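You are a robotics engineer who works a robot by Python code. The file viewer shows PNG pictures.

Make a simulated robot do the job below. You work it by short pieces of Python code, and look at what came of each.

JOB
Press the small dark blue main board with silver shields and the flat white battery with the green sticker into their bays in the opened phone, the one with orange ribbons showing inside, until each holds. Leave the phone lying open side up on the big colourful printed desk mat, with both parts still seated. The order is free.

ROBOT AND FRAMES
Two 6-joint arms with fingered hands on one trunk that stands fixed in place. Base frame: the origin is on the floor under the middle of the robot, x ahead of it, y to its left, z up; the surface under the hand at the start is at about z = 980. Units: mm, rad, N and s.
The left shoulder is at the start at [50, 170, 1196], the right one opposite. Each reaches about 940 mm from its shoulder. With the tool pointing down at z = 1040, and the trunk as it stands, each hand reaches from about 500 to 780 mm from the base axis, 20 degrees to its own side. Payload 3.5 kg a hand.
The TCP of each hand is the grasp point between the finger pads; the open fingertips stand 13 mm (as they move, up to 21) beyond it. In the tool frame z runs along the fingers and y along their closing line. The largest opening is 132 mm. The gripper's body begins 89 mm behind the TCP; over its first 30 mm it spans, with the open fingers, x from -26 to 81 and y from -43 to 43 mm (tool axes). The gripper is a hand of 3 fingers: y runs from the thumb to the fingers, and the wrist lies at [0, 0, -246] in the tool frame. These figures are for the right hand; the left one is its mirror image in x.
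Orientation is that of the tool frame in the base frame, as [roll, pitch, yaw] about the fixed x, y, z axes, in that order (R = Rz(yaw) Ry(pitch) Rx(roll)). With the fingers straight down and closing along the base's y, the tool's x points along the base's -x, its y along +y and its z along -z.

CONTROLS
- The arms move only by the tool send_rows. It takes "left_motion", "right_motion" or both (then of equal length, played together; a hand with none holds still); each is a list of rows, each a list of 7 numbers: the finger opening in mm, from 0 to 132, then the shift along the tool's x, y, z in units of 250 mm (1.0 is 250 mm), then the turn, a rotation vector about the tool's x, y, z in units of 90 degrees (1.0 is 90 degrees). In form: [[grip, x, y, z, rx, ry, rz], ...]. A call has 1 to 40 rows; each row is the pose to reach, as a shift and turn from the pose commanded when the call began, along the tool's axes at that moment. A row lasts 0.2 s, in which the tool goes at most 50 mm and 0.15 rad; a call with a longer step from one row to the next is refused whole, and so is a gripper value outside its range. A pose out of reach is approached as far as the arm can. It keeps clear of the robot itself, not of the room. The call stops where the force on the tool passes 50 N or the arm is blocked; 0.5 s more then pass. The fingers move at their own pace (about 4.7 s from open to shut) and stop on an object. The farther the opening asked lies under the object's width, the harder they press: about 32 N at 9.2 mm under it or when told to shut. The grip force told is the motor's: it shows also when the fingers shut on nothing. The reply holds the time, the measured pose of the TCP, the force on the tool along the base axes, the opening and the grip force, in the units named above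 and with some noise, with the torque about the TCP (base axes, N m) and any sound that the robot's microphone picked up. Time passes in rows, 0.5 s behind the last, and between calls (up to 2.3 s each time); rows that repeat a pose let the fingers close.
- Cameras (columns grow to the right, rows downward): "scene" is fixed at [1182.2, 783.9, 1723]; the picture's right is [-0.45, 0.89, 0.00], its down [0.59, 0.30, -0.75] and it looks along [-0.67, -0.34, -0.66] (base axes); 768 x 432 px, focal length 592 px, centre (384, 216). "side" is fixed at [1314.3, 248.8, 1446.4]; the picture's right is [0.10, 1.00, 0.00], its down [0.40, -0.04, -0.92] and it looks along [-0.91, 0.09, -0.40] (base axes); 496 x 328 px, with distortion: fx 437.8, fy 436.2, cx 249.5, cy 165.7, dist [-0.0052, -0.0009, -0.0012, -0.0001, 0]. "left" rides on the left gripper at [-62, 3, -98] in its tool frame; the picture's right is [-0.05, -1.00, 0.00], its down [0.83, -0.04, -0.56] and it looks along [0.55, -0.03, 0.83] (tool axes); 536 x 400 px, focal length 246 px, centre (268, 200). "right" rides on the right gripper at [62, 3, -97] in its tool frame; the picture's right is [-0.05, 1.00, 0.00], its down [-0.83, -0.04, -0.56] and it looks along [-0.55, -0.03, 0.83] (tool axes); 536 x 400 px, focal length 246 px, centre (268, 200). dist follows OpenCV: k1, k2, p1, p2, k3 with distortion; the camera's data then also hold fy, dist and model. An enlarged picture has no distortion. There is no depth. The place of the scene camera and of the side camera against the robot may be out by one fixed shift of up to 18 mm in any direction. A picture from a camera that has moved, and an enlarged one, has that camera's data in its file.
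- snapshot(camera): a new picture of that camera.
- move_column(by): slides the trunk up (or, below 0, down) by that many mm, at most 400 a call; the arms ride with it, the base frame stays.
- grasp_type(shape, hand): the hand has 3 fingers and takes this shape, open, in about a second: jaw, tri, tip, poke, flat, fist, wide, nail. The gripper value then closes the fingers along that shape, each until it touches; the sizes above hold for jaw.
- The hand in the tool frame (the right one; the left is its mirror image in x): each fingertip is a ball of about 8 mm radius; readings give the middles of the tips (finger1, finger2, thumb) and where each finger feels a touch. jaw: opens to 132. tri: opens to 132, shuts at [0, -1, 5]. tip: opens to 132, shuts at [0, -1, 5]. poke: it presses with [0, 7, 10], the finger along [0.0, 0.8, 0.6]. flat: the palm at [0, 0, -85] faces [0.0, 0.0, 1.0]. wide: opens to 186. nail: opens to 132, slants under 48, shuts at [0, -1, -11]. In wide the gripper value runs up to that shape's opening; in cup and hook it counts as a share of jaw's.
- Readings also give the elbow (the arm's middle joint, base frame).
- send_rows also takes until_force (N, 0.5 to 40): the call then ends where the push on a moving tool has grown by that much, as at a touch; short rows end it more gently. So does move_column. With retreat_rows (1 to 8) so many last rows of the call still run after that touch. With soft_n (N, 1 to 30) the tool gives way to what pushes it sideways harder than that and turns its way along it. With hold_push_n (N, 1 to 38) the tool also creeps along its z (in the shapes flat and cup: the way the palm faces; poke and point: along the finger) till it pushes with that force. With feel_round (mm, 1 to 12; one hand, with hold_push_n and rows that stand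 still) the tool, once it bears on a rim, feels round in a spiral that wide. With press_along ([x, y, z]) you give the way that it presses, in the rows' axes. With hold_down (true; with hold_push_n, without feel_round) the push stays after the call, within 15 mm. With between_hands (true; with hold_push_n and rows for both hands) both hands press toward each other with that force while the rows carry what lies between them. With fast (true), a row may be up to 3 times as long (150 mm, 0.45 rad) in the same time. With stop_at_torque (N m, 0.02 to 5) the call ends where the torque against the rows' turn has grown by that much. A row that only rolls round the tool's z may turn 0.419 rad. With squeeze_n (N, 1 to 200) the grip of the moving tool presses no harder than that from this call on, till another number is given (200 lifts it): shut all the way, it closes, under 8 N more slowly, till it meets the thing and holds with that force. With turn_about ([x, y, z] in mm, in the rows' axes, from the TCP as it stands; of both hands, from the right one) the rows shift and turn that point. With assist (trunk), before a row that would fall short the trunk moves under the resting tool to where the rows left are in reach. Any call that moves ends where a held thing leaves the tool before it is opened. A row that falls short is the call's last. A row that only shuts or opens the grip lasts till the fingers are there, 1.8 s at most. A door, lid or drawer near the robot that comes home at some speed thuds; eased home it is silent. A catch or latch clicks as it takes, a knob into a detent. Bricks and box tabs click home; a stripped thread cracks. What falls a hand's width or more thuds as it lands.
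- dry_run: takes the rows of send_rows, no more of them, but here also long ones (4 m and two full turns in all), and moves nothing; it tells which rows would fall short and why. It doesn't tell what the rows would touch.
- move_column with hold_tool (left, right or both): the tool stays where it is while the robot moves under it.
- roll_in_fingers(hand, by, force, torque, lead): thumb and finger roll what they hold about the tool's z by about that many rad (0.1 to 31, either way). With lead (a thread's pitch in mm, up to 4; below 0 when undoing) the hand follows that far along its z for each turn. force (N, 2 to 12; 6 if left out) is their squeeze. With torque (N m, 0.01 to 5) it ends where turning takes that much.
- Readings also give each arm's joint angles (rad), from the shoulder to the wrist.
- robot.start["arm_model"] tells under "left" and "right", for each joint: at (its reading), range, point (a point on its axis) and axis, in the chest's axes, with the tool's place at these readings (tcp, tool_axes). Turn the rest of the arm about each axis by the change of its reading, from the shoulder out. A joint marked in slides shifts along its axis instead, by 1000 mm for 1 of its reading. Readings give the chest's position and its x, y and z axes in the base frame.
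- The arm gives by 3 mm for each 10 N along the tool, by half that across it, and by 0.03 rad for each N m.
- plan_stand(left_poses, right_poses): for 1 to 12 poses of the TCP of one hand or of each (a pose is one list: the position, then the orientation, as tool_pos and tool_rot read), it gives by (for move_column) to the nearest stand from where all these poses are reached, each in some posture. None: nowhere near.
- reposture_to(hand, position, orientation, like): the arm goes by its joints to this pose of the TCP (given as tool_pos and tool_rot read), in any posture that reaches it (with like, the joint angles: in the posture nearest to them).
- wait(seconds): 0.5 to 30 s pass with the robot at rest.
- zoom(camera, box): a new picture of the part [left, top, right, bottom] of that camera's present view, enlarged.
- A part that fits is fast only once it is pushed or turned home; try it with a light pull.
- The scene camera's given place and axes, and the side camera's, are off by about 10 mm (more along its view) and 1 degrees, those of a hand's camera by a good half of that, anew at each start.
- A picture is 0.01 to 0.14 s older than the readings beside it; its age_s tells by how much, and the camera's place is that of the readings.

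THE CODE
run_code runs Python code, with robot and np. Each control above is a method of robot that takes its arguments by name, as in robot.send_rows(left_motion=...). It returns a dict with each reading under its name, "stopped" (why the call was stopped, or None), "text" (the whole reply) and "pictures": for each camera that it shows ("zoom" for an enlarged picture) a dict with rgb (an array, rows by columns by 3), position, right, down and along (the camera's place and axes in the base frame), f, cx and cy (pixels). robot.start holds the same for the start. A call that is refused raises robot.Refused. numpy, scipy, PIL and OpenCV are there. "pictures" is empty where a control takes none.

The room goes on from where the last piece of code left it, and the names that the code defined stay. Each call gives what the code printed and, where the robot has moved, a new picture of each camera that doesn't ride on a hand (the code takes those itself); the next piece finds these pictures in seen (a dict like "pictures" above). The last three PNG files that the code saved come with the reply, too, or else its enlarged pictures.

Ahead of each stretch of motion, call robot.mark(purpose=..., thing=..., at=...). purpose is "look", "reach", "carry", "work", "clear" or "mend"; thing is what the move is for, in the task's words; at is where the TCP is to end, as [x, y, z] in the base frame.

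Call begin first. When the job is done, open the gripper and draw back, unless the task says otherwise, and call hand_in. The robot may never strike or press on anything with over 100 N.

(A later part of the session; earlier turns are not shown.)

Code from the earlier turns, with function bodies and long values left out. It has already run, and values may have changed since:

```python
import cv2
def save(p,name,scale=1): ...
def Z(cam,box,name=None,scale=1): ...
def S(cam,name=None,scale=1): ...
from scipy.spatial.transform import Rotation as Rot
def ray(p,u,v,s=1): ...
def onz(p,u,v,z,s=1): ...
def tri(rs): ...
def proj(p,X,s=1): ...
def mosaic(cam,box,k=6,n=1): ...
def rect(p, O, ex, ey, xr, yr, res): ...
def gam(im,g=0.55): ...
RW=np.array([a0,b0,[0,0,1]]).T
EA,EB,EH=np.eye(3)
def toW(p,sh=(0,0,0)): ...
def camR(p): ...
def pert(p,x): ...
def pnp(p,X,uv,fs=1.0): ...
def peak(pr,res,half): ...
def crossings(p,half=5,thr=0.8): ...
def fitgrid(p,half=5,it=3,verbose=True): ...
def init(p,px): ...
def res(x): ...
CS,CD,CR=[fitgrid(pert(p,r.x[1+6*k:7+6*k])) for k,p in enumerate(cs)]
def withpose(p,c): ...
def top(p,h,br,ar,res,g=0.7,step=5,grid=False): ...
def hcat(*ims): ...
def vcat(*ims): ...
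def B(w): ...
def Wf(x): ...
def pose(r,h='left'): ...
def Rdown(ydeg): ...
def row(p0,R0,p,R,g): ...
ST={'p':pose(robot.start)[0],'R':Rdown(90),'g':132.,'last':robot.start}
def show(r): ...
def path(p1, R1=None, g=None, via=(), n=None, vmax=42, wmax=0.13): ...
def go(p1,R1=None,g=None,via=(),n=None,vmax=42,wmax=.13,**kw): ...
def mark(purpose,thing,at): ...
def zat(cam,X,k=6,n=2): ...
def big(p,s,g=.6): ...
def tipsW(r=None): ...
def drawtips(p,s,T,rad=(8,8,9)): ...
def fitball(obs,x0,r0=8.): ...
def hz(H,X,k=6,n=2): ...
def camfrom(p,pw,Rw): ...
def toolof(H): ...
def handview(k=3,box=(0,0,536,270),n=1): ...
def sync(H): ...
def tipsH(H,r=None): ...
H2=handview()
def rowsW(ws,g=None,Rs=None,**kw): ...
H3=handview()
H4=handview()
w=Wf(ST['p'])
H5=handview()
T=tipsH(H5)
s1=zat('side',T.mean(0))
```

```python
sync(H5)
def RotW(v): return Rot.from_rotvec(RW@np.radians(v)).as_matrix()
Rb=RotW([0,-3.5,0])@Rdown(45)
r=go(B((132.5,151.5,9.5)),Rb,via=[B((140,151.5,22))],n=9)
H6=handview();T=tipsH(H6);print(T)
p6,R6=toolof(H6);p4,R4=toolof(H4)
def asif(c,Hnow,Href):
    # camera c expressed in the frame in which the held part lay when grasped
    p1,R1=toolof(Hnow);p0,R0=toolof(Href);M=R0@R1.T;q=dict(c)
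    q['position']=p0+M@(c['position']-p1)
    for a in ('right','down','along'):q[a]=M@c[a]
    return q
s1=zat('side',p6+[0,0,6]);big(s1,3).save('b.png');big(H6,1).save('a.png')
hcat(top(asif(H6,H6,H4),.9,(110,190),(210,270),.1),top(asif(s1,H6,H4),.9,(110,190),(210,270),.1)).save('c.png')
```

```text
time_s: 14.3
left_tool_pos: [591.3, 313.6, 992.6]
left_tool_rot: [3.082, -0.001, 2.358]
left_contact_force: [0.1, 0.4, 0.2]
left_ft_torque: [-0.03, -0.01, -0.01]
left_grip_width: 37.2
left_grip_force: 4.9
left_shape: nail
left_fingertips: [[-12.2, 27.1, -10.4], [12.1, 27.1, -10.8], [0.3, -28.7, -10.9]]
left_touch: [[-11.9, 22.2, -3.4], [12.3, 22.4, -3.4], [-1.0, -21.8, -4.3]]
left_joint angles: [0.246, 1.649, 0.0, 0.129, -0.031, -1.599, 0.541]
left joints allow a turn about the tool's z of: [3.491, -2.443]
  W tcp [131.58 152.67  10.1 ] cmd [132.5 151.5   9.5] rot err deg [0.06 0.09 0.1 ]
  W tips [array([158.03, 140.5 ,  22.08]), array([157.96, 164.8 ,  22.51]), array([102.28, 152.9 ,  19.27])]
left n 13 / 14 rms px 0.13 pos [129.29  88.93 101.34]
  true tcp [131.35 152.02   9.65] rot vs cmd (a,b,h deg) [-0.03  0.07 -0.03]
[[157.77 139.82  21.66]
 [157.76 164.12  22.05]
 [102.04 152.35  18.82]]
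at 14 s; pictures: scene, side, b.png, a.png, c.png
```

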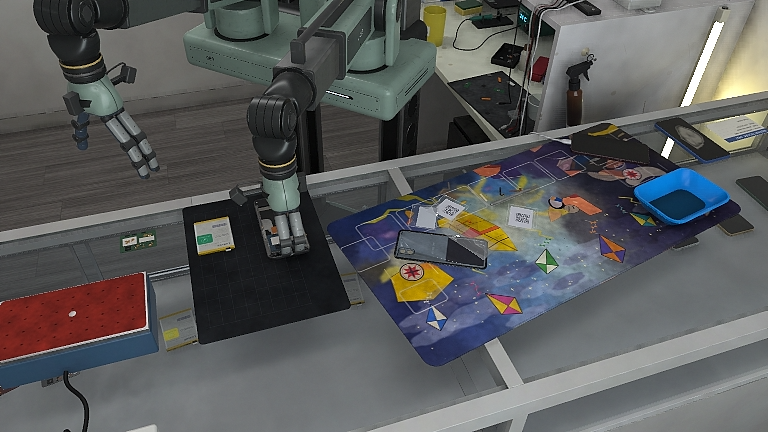

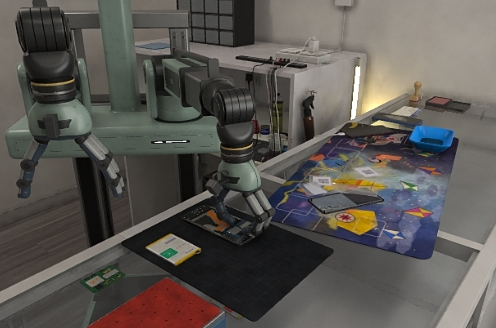

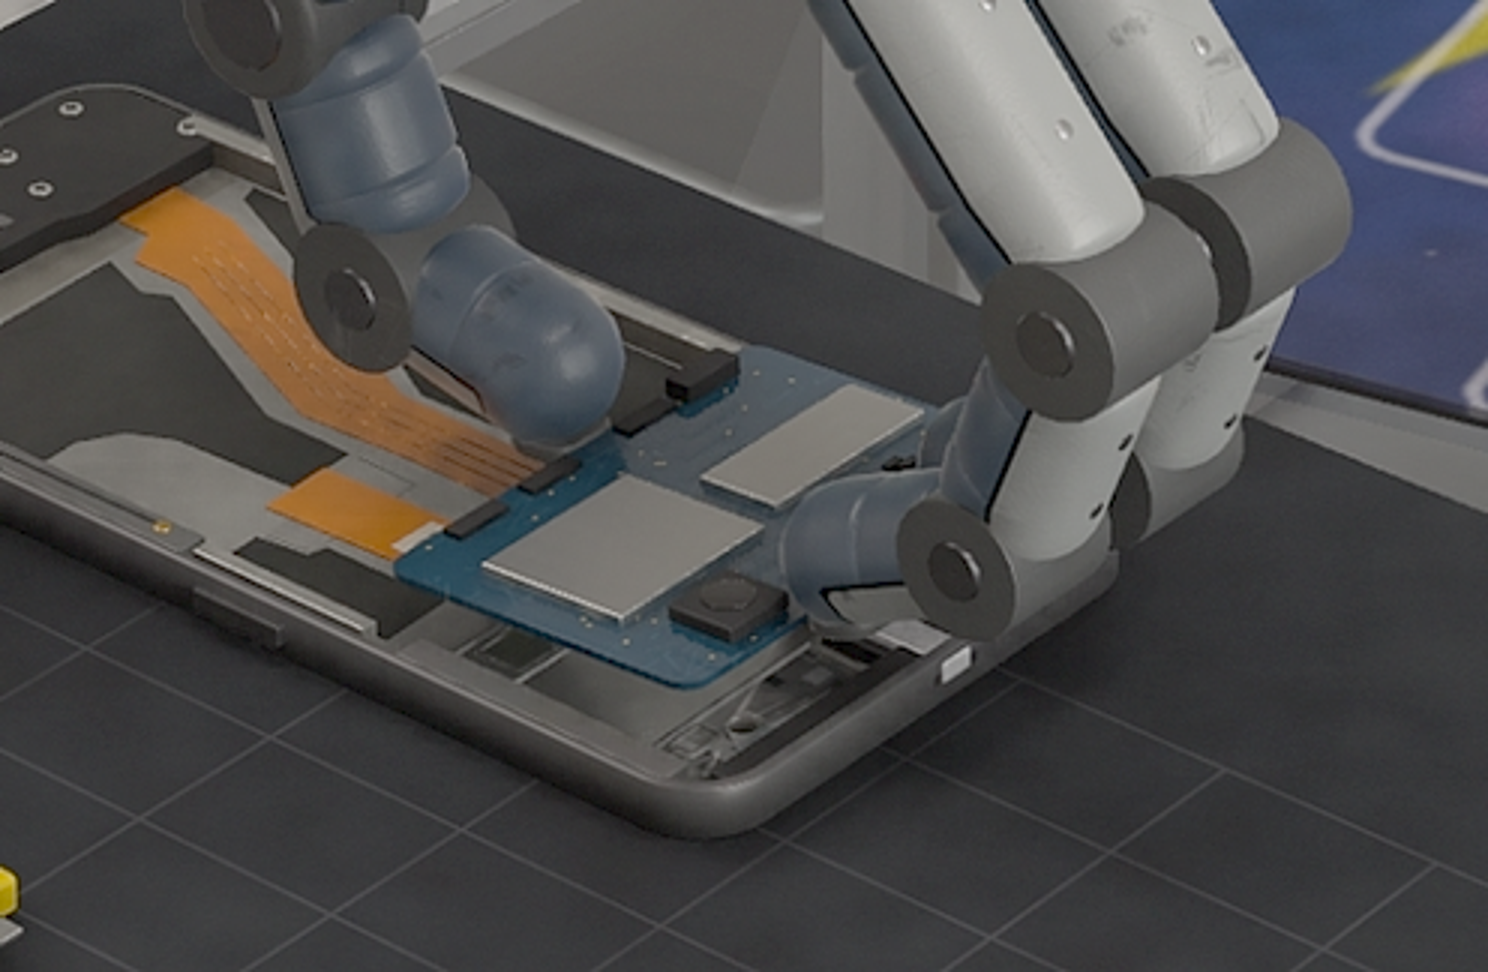

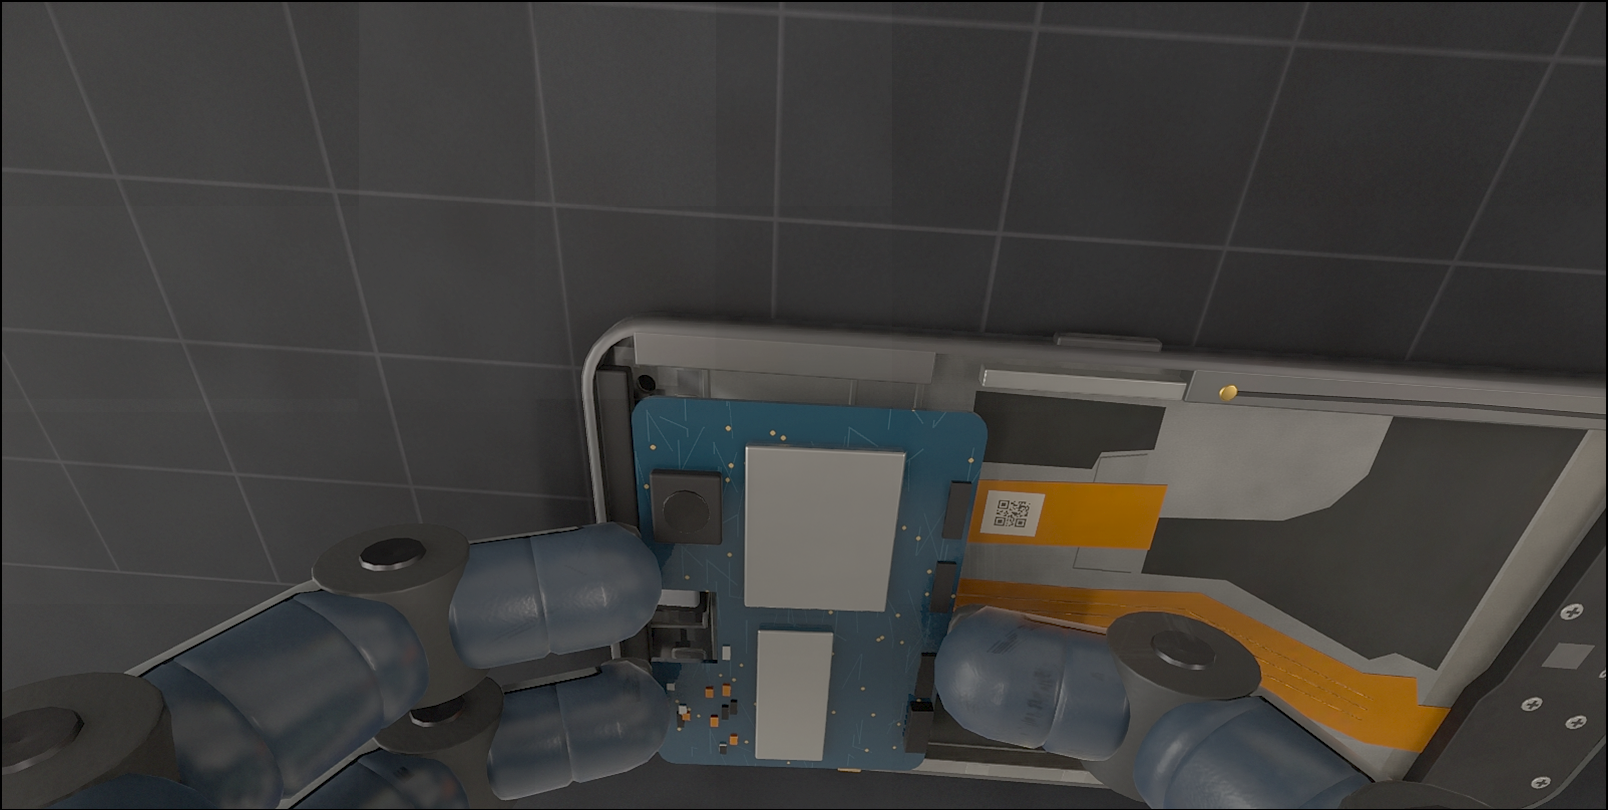

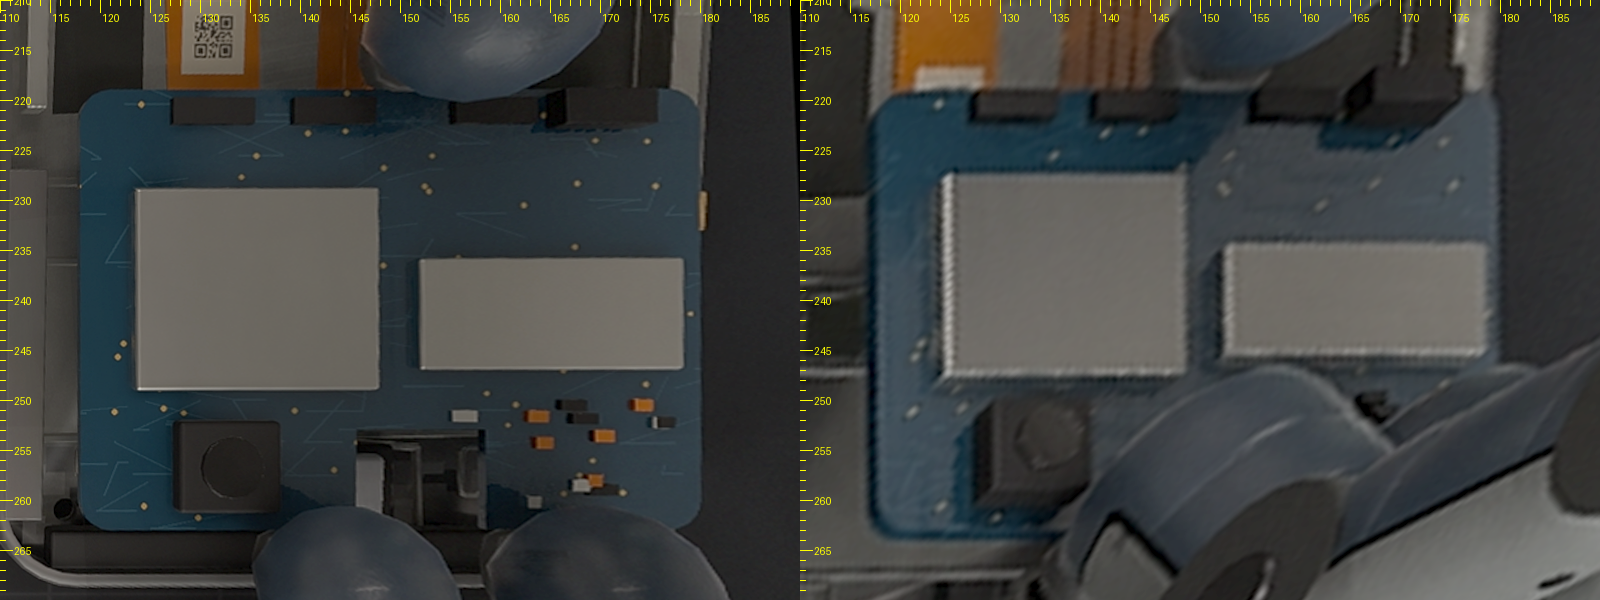

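```python
sync(H6)
r=rowsW([(132.2,151.95,8),(132.6,151.9,6)]+[(132.6,151.9,h) for h in (4.5,3.5,2.5,1.5,.5,-.5,-1.5)],until_force=2.5)
H7=handview();p7,R7=toolof(H7)
s1=zat('side',p7+[0,0,6]);big(s1,3).save('b.png');big(H7,1).save('a.png')
hcat(top(asif(H7,H7,H4),.9,(110,190),(210,270),.1),top(asif(s1,H7,H4),.9,(110,190),(210,270),.1)).save('c.png')
```

```text
time_s: 16.5
left_tool_pos: [593.3, 315.2, 984.8]
left_tool_rot: [3.082, -0.001, 2.358]
left_contact_force: [1.4, -0.6, -0.2]
left_ft_torque: [-0.01, -0.04, -0.01]
left_grip_width: 37.0
left_grip_force: 4.9
left_shape: nail
left_fingertips: [[-12.3, 25.8, -11.1], [11.8, 25.9, -10.6], [0.3, -28.7, -10.9]]
left_touch: [[-11.9, 22.1, -3.1], [11.5, 22.5, -3.2], [-0.7, -22.3, -2.7]]
left_joint angles: [0.246, 1.637, 0.0, 0.131, -0.031, -1.587, 0.541]
left joints allow a turn about the tool's z of: [3.491, -2.443]
stopped in row 9 (left hand): the force on the tool changed by as much as was asked; the commanded pose now lies on the row's line, as far along as the tool got
  W tcp [134.12 152.38   2.3 ] cmd [134.12 152.38   2.3 ] rot err deg [0.06 0.09 0.1 ]
  W tips [array([159.24, 140.12,  14.9 ]), array([159.33, 164.22,  14.44]), array([104.82, 152.62,  11.47])]
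left n 12 / 12 rms px 0.08 pos [131.04  88.07  94.25]
  true tcp [133.11 151.14   2.55] rot vs cmd (a,b,h deg) [-0.04  0.07 -0.05]
at 16 s; pictures: scene, side, b.png, a.png, c.png
```

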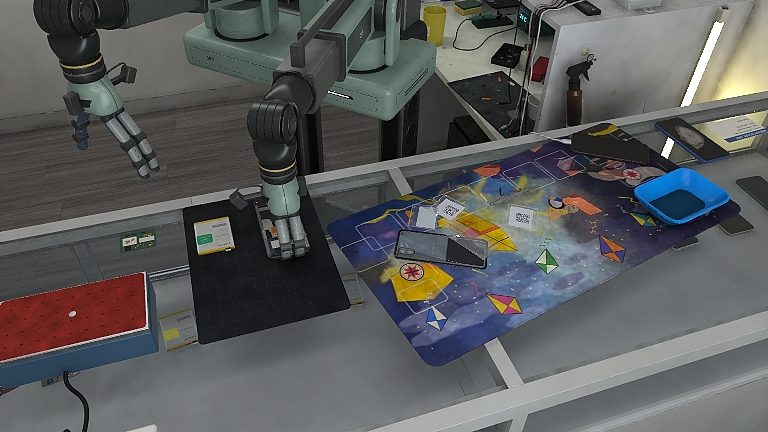

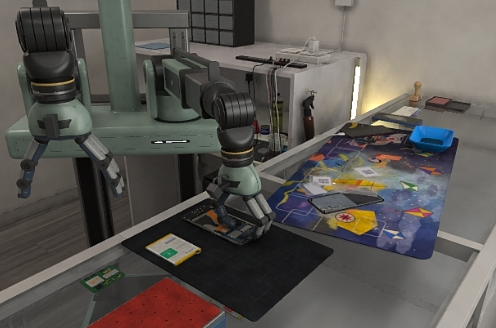

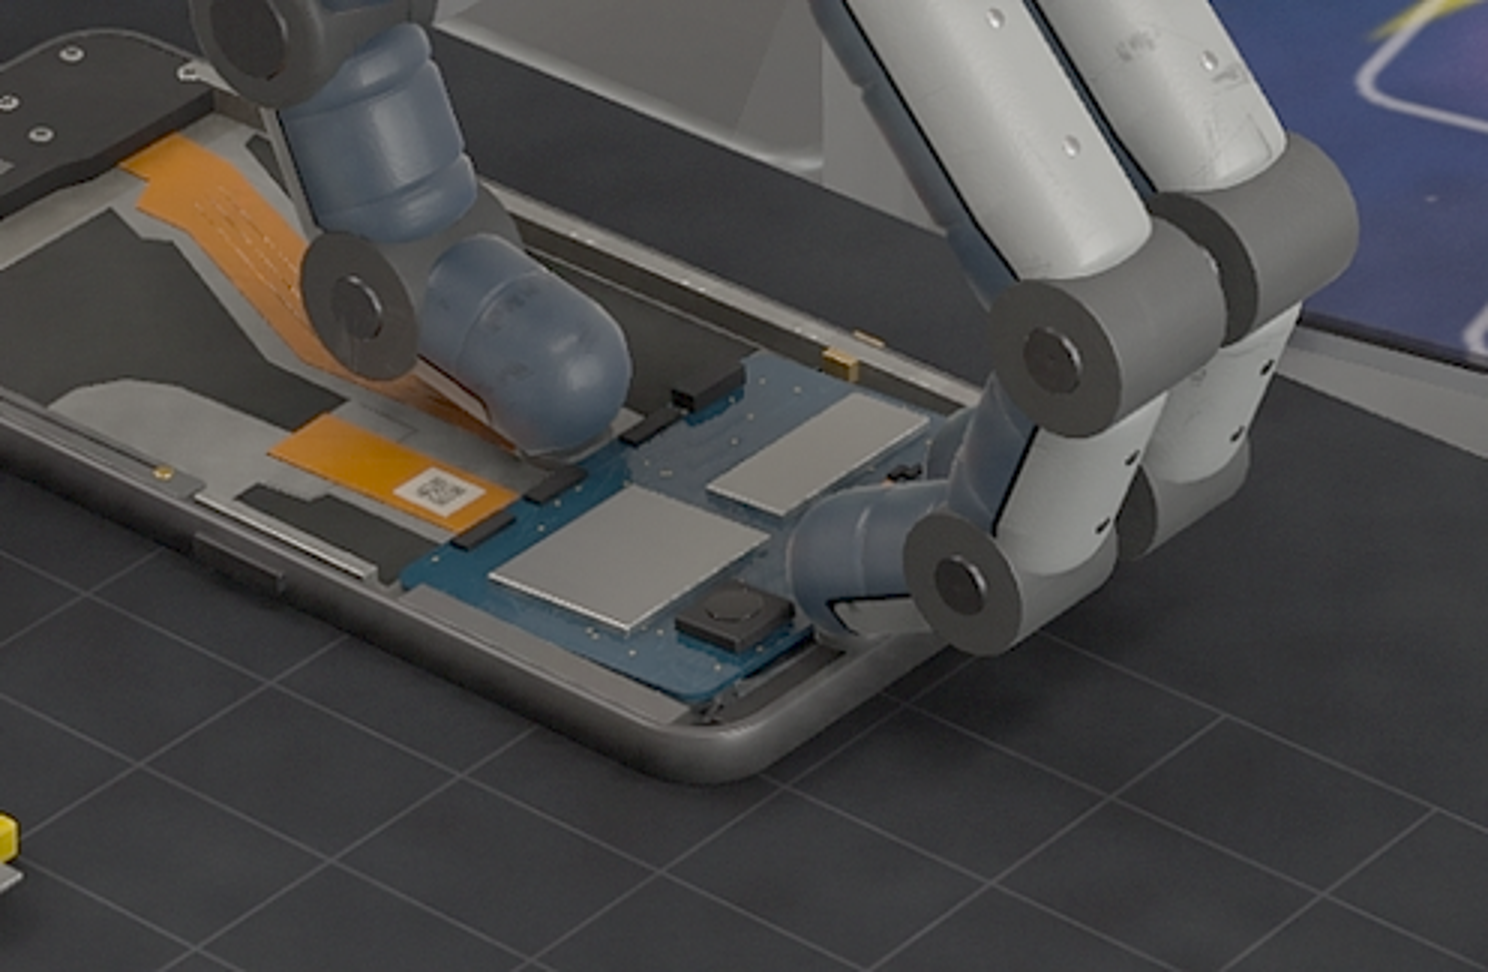

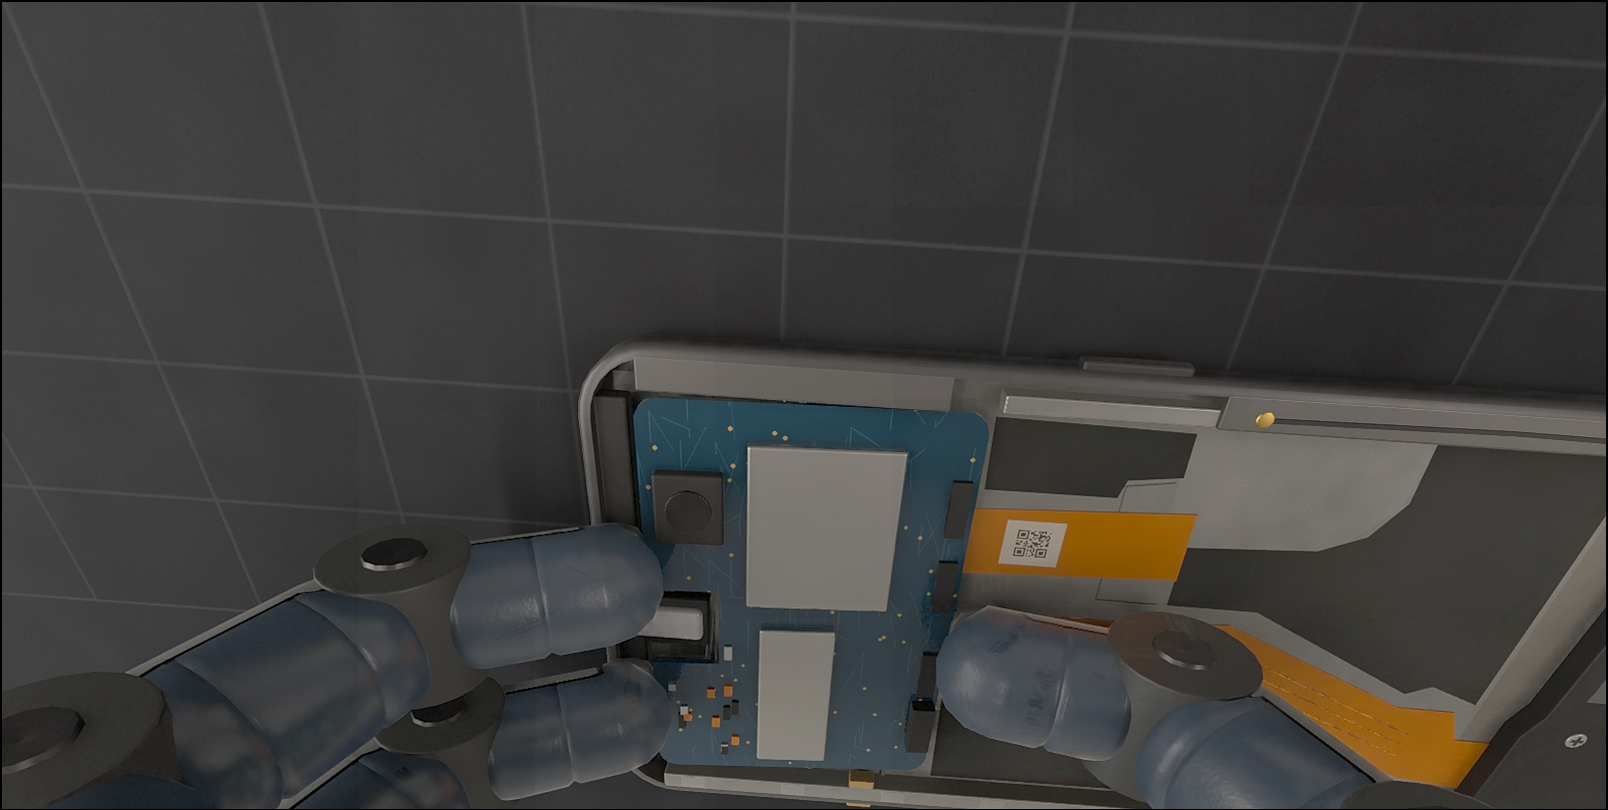

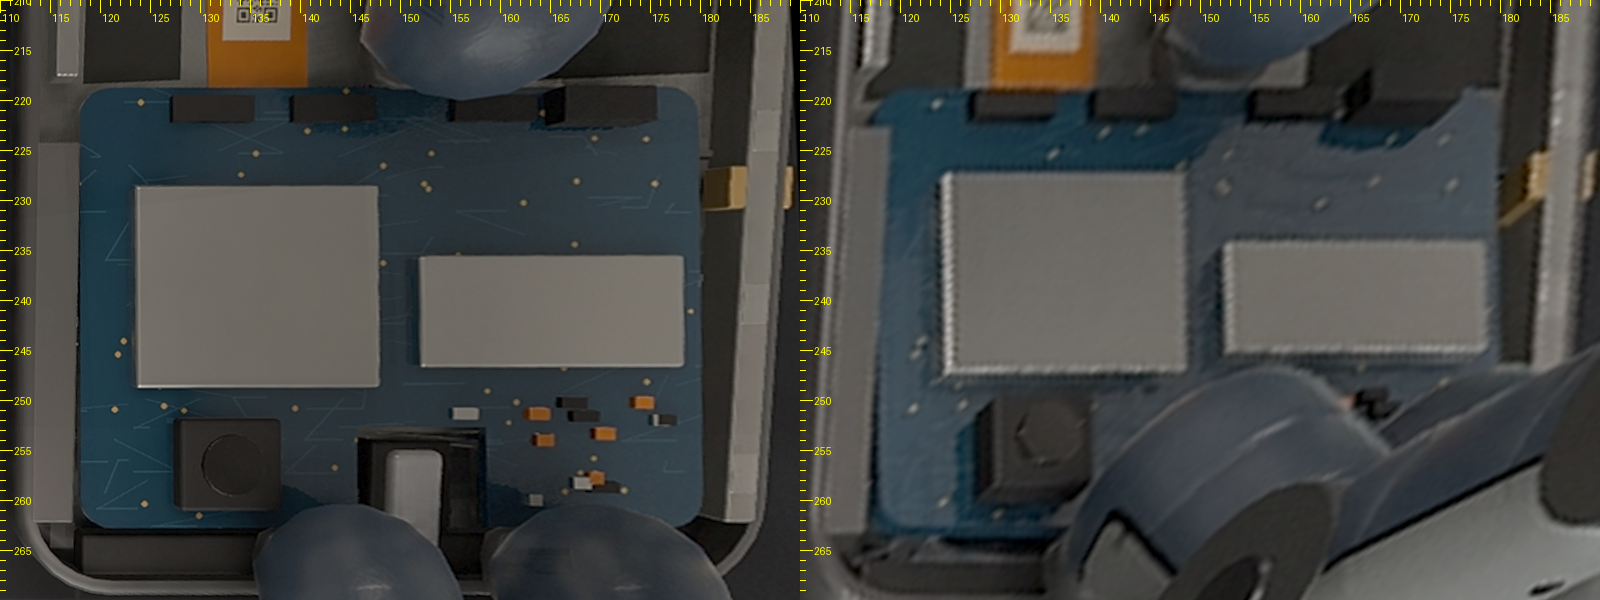

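```python
sync(H7)
w=p7+[-.2,.6,-.1]
r=rowsW([w,w,w],g=[0,0,43])
H8=handview();p8,R8=toolof(H8)
s1=zat('side',p8+[0,0,6]);big(s1,3).save('b.png');big(H8,1).save('a.png')
hcat(top(H8,4.1,(105,192),(100,170),.1),top(s1,4.1,(105,192),(100,170),.1)).save('c.png')
```

```text
time_s: 18.1
left_tool_pos: [592.8, 315.4, 984.6]
left_tool_rot: [3.082, -0.001, 2.358]
left_contact_force: [-0.7, -0.2, 1.2]
left_mean force: [-0.48, -0.43, 1.13]
left_ft_torque: [0.04, 0.0, -0.02]
left_grip_width: 42.5
left_grip_force: 0.0
left_shape: nail
left_fingertips: [[-11.8, 28.5, -11.3], [11.6, 30.6, -11.1], [-0.2, -31.6, -10.9]]
left_touch: [[-10.3, 24.8, -3.7], [12.4, 24.4, -3.1], -]
left_joint angles: [0.246, 1.637, 0.0, 0.131, -0.031, -1.585, 0.541]
left joints allow a turn about the tool's z of: [3.491, -2.443]
  W tcp [133.91 152.88   2.1 ] cmd [132.91 151.74   2.45] rot err deg [0.06 0.09 0.1 ]
  W tips [array([161.71, 141.12,  15.07]), array([163.78, 164.52,  15.01]), array([101.72, 152.61,  11.1 ])]
left n 12 / 12 rms px 0.1 pos [130.73  88.57  94.06]
  true tcp [132.86 151.65   2.37] rot vs cmd (a,b,h deg) [-0.04  0.03 -0.04]
at 18 s; pictures: scene, side, b.png, a.png, c.png
```

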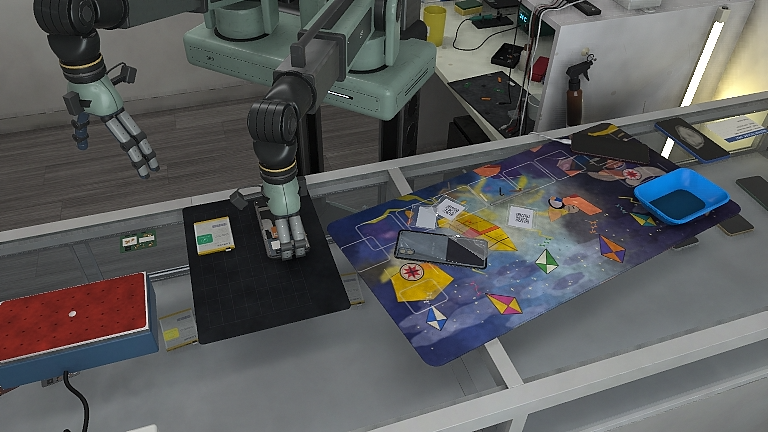

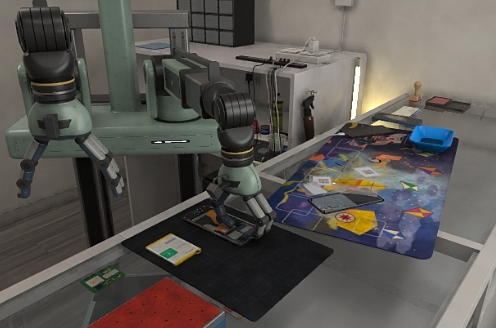

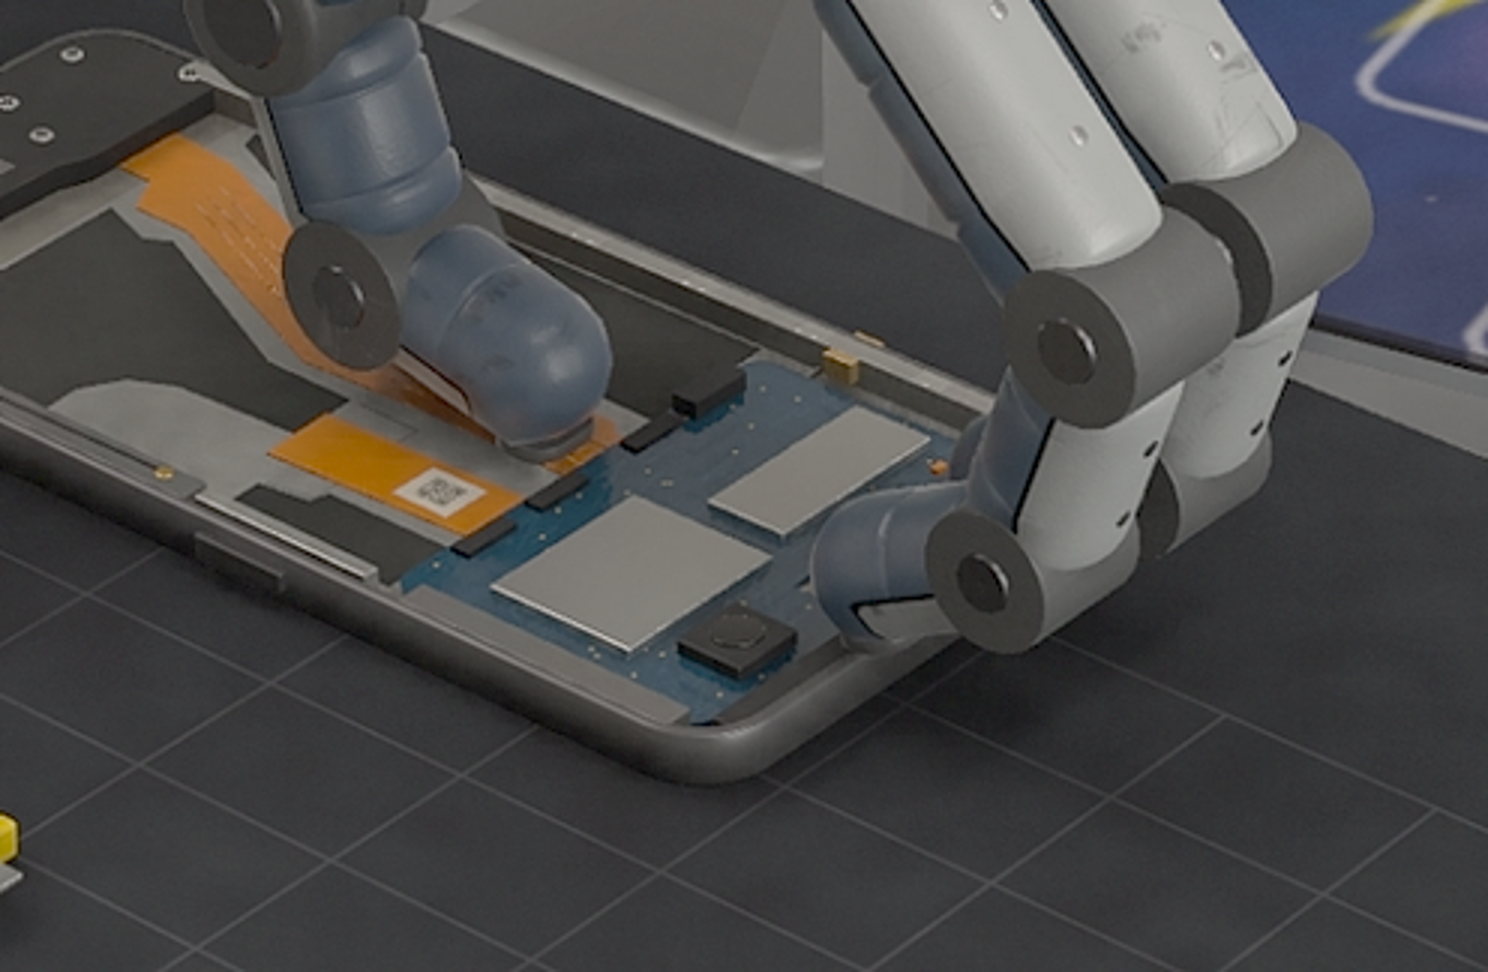

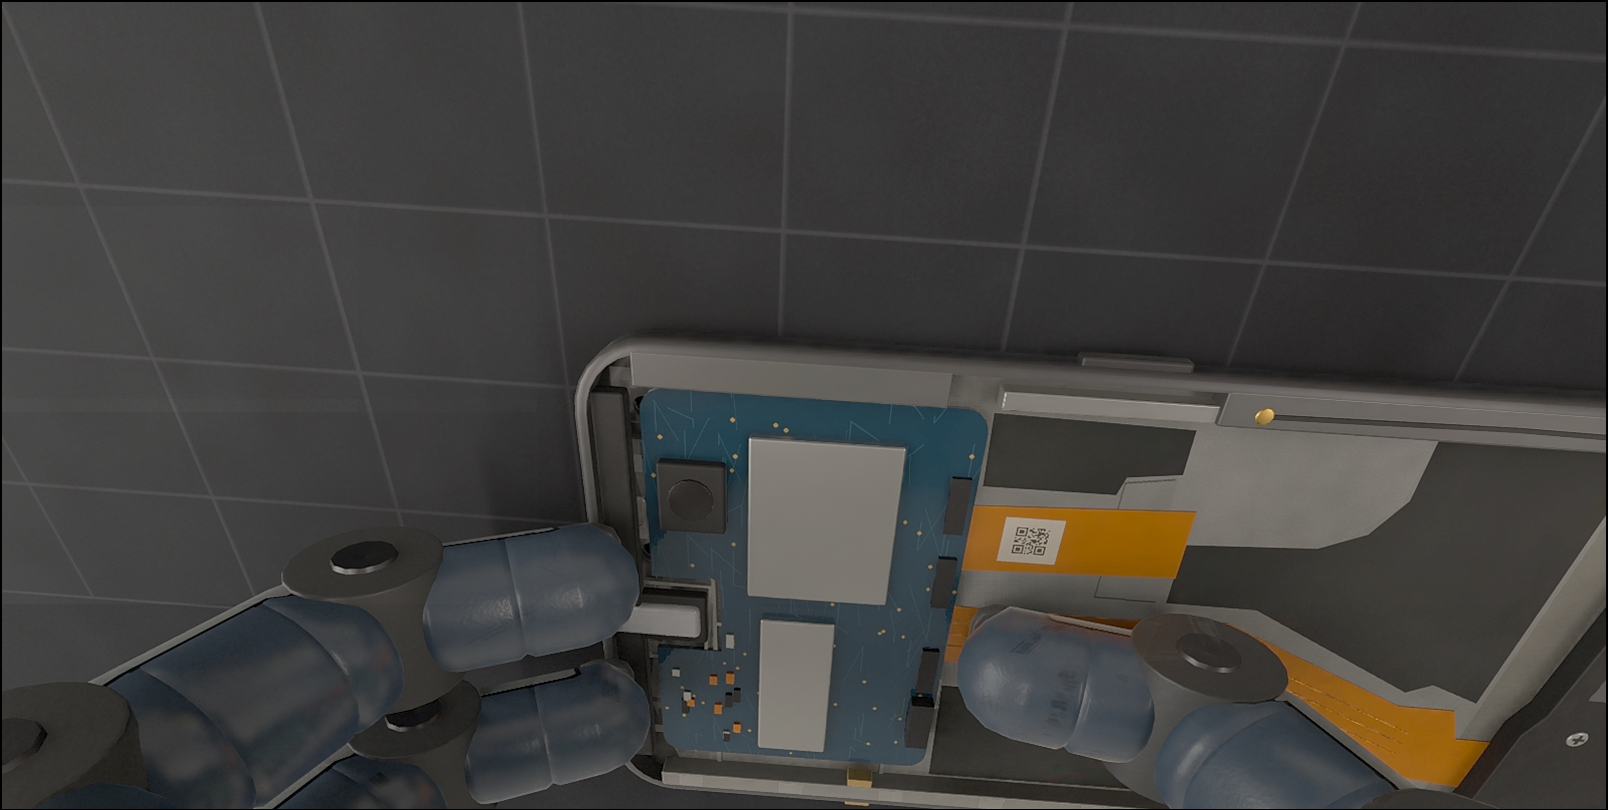

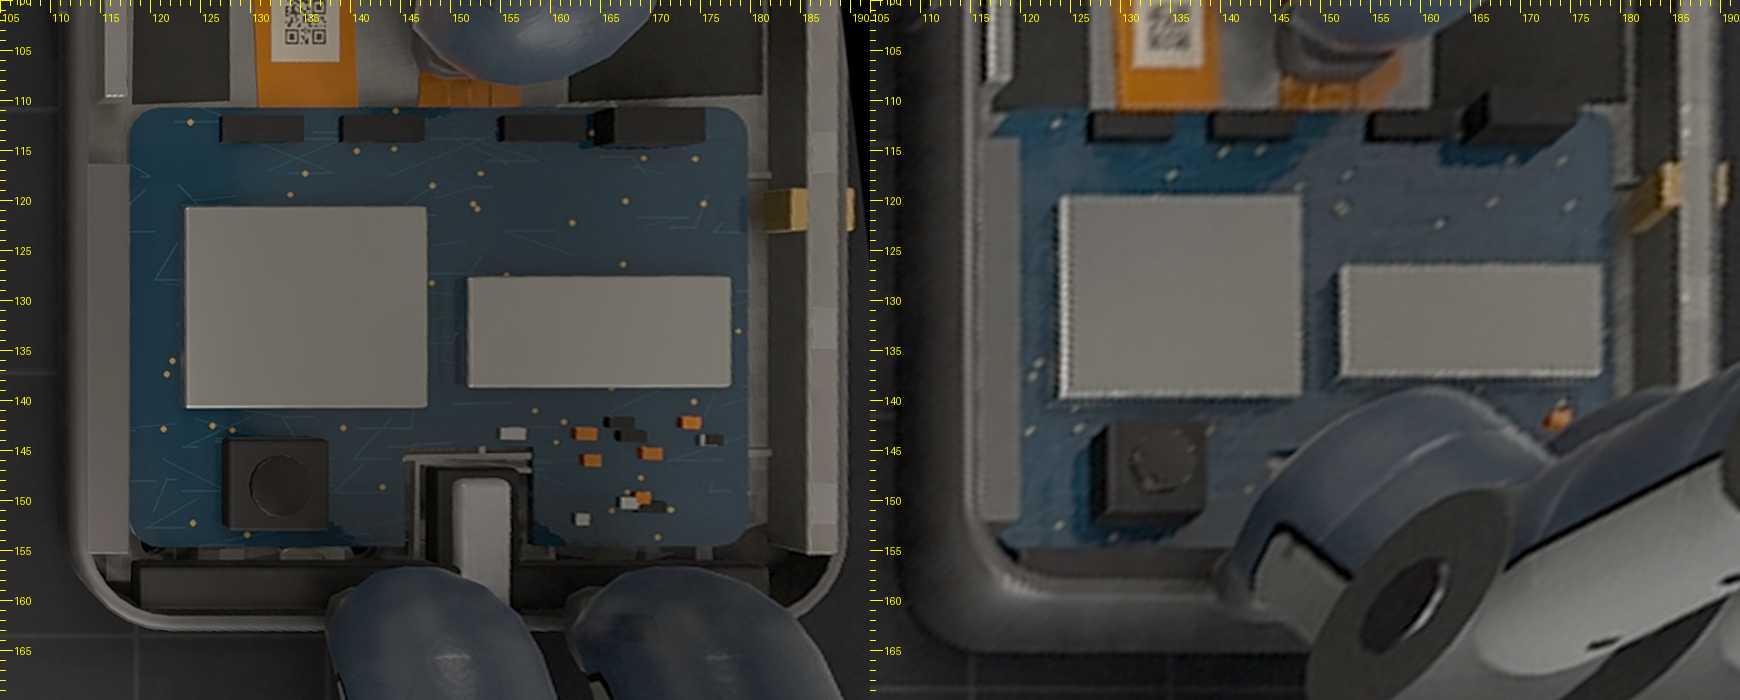

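```python
sync(H8)
mark('work','main board',B((131.8,148.8,2)))
Rm=RotW([0,-1.75,0])@Rdown(45);R45=Rdown(45)
r=rowsW([p8+[0,0,3],(132.3,150.2,8),(131.8,148.8,8.5),(131.8,148.8,8.5)],g=[43,43,4,4],Rs=[Rb,Rm,R45,R45],squeeze_n=10)
r=rowsW([(131.8,148.8,h) for h in (7.5,6.5,5.5,4.5,3.5,2.5,1.5,.5,-.5,-1.5,-2.5)],until_force=5)
H9=handview();p9,R9=toolof(H9)
s1=zat('side',p9+[0,0,6]);big(s1,3).save('b.png');big(H9,1).save('a.png')
```

```text
time_s: 19.5
left_tool_pos: [594.6, 311.9, 990.6]
left_tool_rot: [3.139, 0.001, 2.36]
left_contact_force: [0.0, 0.2, -0.2]
left_ft_torque: [-0.01, 0.01, -0.01]
left_grip_width: 22.2
left_grip_force: 0.1
left_shape: nail
left_fingertips: [[-12.3, 16.4, -10.3], [12.3, 17.3, -10.6], [-0.5, -20.7, -11.8]]
left_joint angles: [0.255, 1.644, 0.0, 0.143, 0.0, -1.642, 0.534]
left joints allow a turn about the tool's z of: [3.491, -2.443]
  W tcp [132.71 149.13   8.1 ] cmd [131.8 148.8   8.5] rot err deg [-0.06 -0.15  0.22]
  W tips [array([149.13, 136.9 ,  18.45]), array([149.93, 161.51,  18.73]), array([111.98, 148.56,  19.85])]
time_s: 22.3
left_tool_pos: [593.9, 313.1, 985.8]
left_tool_rot: [3.139, 0.001, 2.36]
left_contact_force: [-0.6, -0.8, 2.7]
left_ft_torque: [-0.01, -0.04, -0.03]
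left_grip_width: 3.7
left_grip_force: 0.0
left_shape: nail
left_fingertips: [[-11.8, 9.1, -11.5], [13.1, 10.4, -10.8], [-0.6, -11.2, -12.1]]
left_touch: [[-13.7, 11.2, -2.4], -, [-3.8, -4.7, -3.1]]
left_joint angles: [0.257, 1.637, 0.0, 0.143, 0.0, -1.632, 0.532]
left joints allow a turn about the tool's z of: [3.491, -2.443]
heard: snap
stopped in row 11 (left hand): the force on the tool changed by as much as was asked; the commanded pose now lies on the row's line, as far along as the tool got
  W tcp [133.06 150.47   3.3 ] cmd [133.06 150.47   3.3 ] rot err deg [-0.06 -0.15  0.22]
  W tips [array([142.18, 138.72,  14.84]), array([143.38, 163.62,  14.11]), array([121.83, 149.84,  15.37])]
left n 13 / 15 rms px 0.09 pos [135.05  86.58  94.4 ]
  true tcp [131.93 149.44   2.59] rot vs cmd (a,b,h deg) [-0.17 -0.19 -0.04]
at 22 s; pictures: scene, side, b.png, a.png
```

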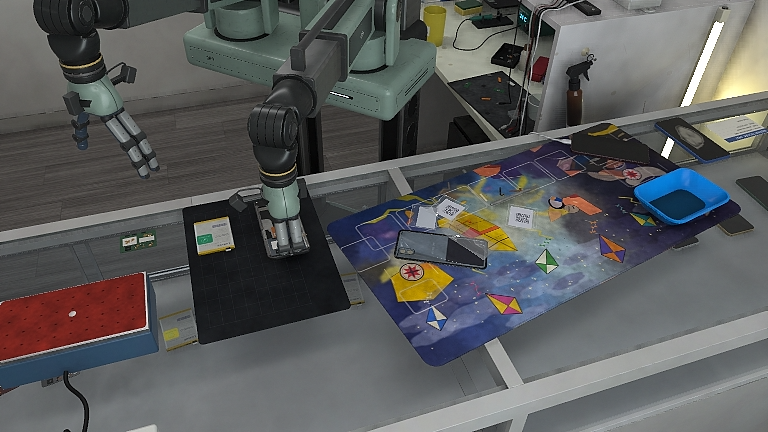

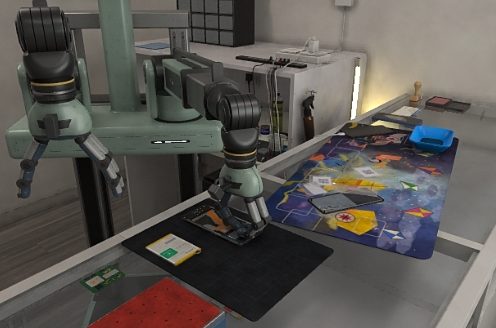

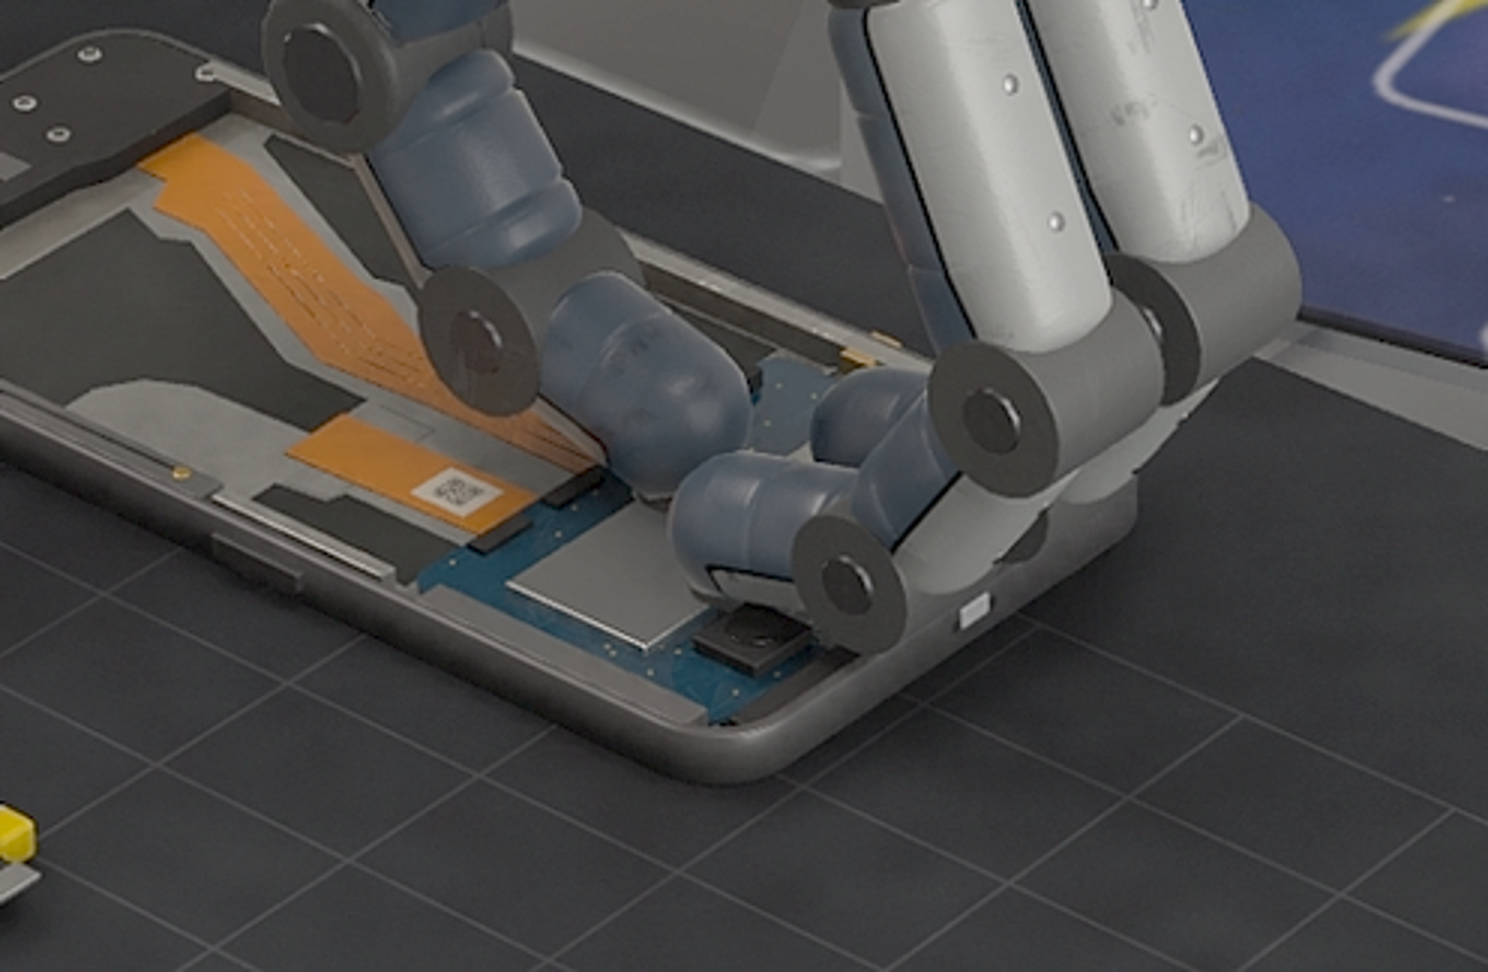

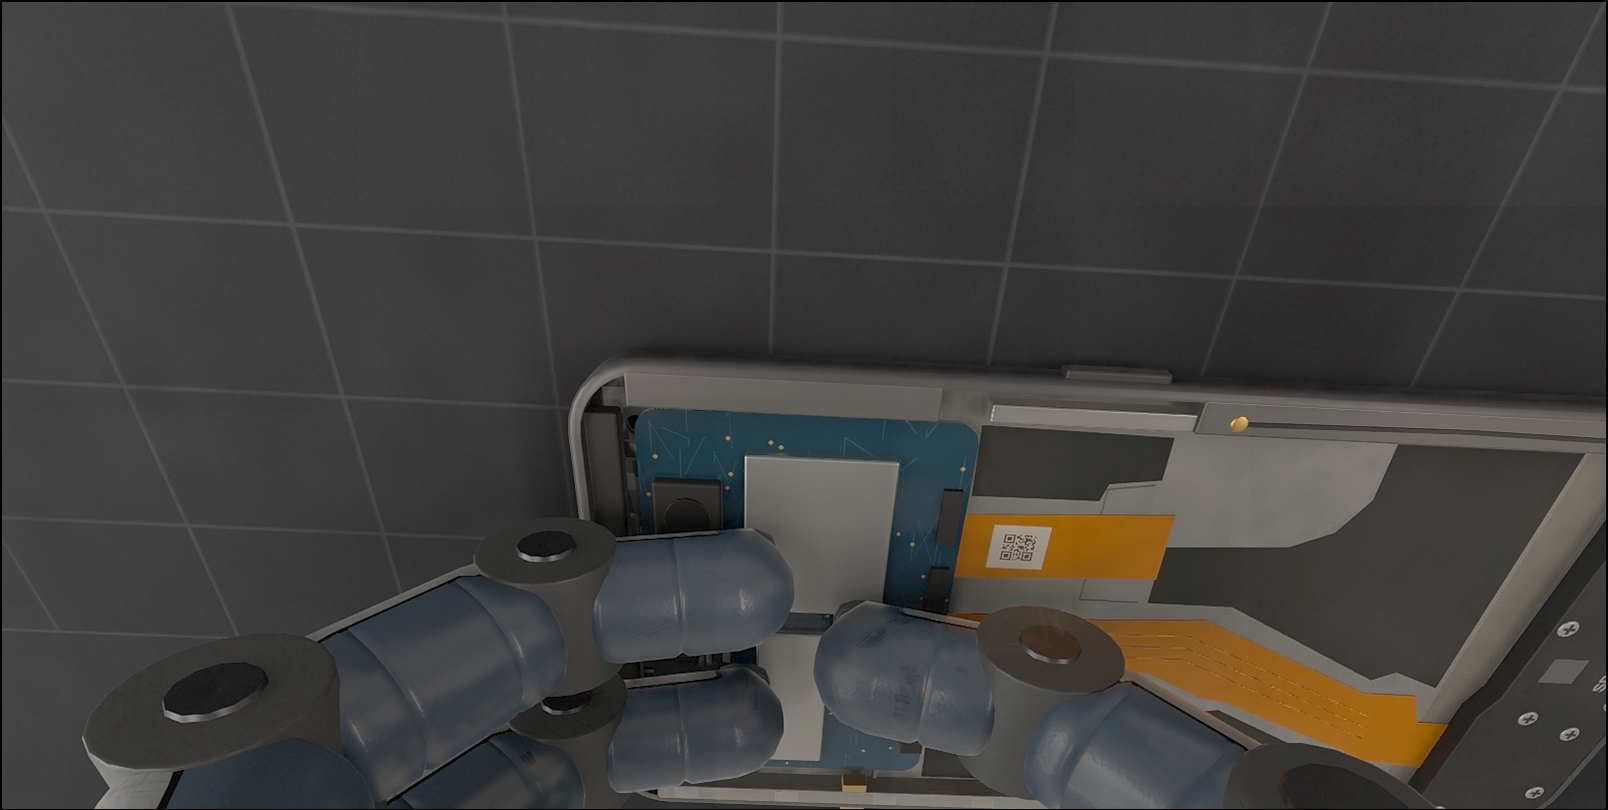

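```python
sync(H9)
r=rowsW([p9]*4,hold_push_n=12)
H10=handview()
def gray(p,h,br,ar,res=.1):
    return cv2.GaussianBlur(rect(p,[0,0,h],EB,EA,br,ar,res).astype(np.float32).mean(2),(0,0),1.2)
def shift(pa,pb,h,br,ar,m=3,off=(0,0),hb=None):
    t=gray(pa,h,br,ar);s=gray(pb,h if hb is None else hb,(br[0]-m+off[1],br[1]+m+off[1]),(ar[0]-m+off[0],ar[1]+m+off[0]))
    t-=cv2.GaussianBlur(t,(0,0),8);s-=cv2.GaussianBlur(s,(0,0),8)
    c=cv2.matchTemplate(s,t,cv2.TM_CCOEFF_NORMED);i,j=np.unravel_index(np.argmax(c[1:-1,1:-1]),c[1:-1,1:-1].shape);i+=1;j+=1
    di=.5*(c[i-1,j]-c[i+1,j])/(c[i-1,j]-2*c[i,j]+c[i+1,j]);dj=.5*(c[i,j-1]-c[i,j+1])/(c[i,j-1]-2*c[i,j]+c[i,j+1])
    return np.array([(i+di)*.1-m+off[0],(j+dj)*.1-m+off[1],c[i,j]])
for Hh in (H9,H10):
    print('board',shift(H8,Hh,4.0,(119.5,123),(132,145)),shift(H8,Hh,4.0,(120,126),(111.3,118)),'phone',shift(H8,Hh,3.25,(131,140),(96,106)))
print('phone vs start',shift(CS,H10,3.25,(131,140),(96,106)))
```

```text
time_s: 23.4
left_tool_pos: [593.7, 312.6, 984.7]
left_tool_rot: [3.137, 0.007, 2.361]
left_contact_force: [-0.3, -0.4, 9.8]
left_mean force: [-0.95, -0.09, 7.48]
left_ft_torque: [-0.05, -0.08, 0.0]
left_grip_width: 4.9
left_grip_force: 0.1
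left_shape: nail
left_fingertips: [[-11.8, 9.1, -11.5], [13.1, 10.4, -10.8], [-0.6, -11.2, -12.1]]
left_touch: [[-13.2, 12.4, -4.2], [15.4, 4.6, -3.6], [-3.9, -5.3, -4.1]]
left_joint angles: [0.257, 1.634, 0.0, 0.143, 0.002, -1.627, 0.532]
left joints allow a turn about the tool's z of: [3.491, -2.443]
  W tcp [132.57 150.26   2.2 ] cmd [132.57 150.26   2.2 ] rot err deg [-0.4  -0.26  0.28]
  W tips [array([141.67, 138.59,  13.82]), array([142.85, 163.49,  12.96]), array([121.32, 149.69,  14.25])]
left n 13 / 15 rms px 0.09 pos [134.74  86.71  93.69]
  true tcp [131.87 149.38   1.75] rot vs cmd (a,b,h deg) [-0.3  -0.34 -0.05]
board [-0.29  0.13  0.93] [-0.35  0.17  0.96] phone [-0.07 -0.02  0.95]
board [-0.25  0.06  0.91] [-0.29  0.1   0.99] phone [-0.   -0.08  0.96]
phone vs start [0.47 0.05 0.84]
at 23 s; pictures: scene, side, 230_zoom.png, 231_zoom.png, 232_zoom.png
```

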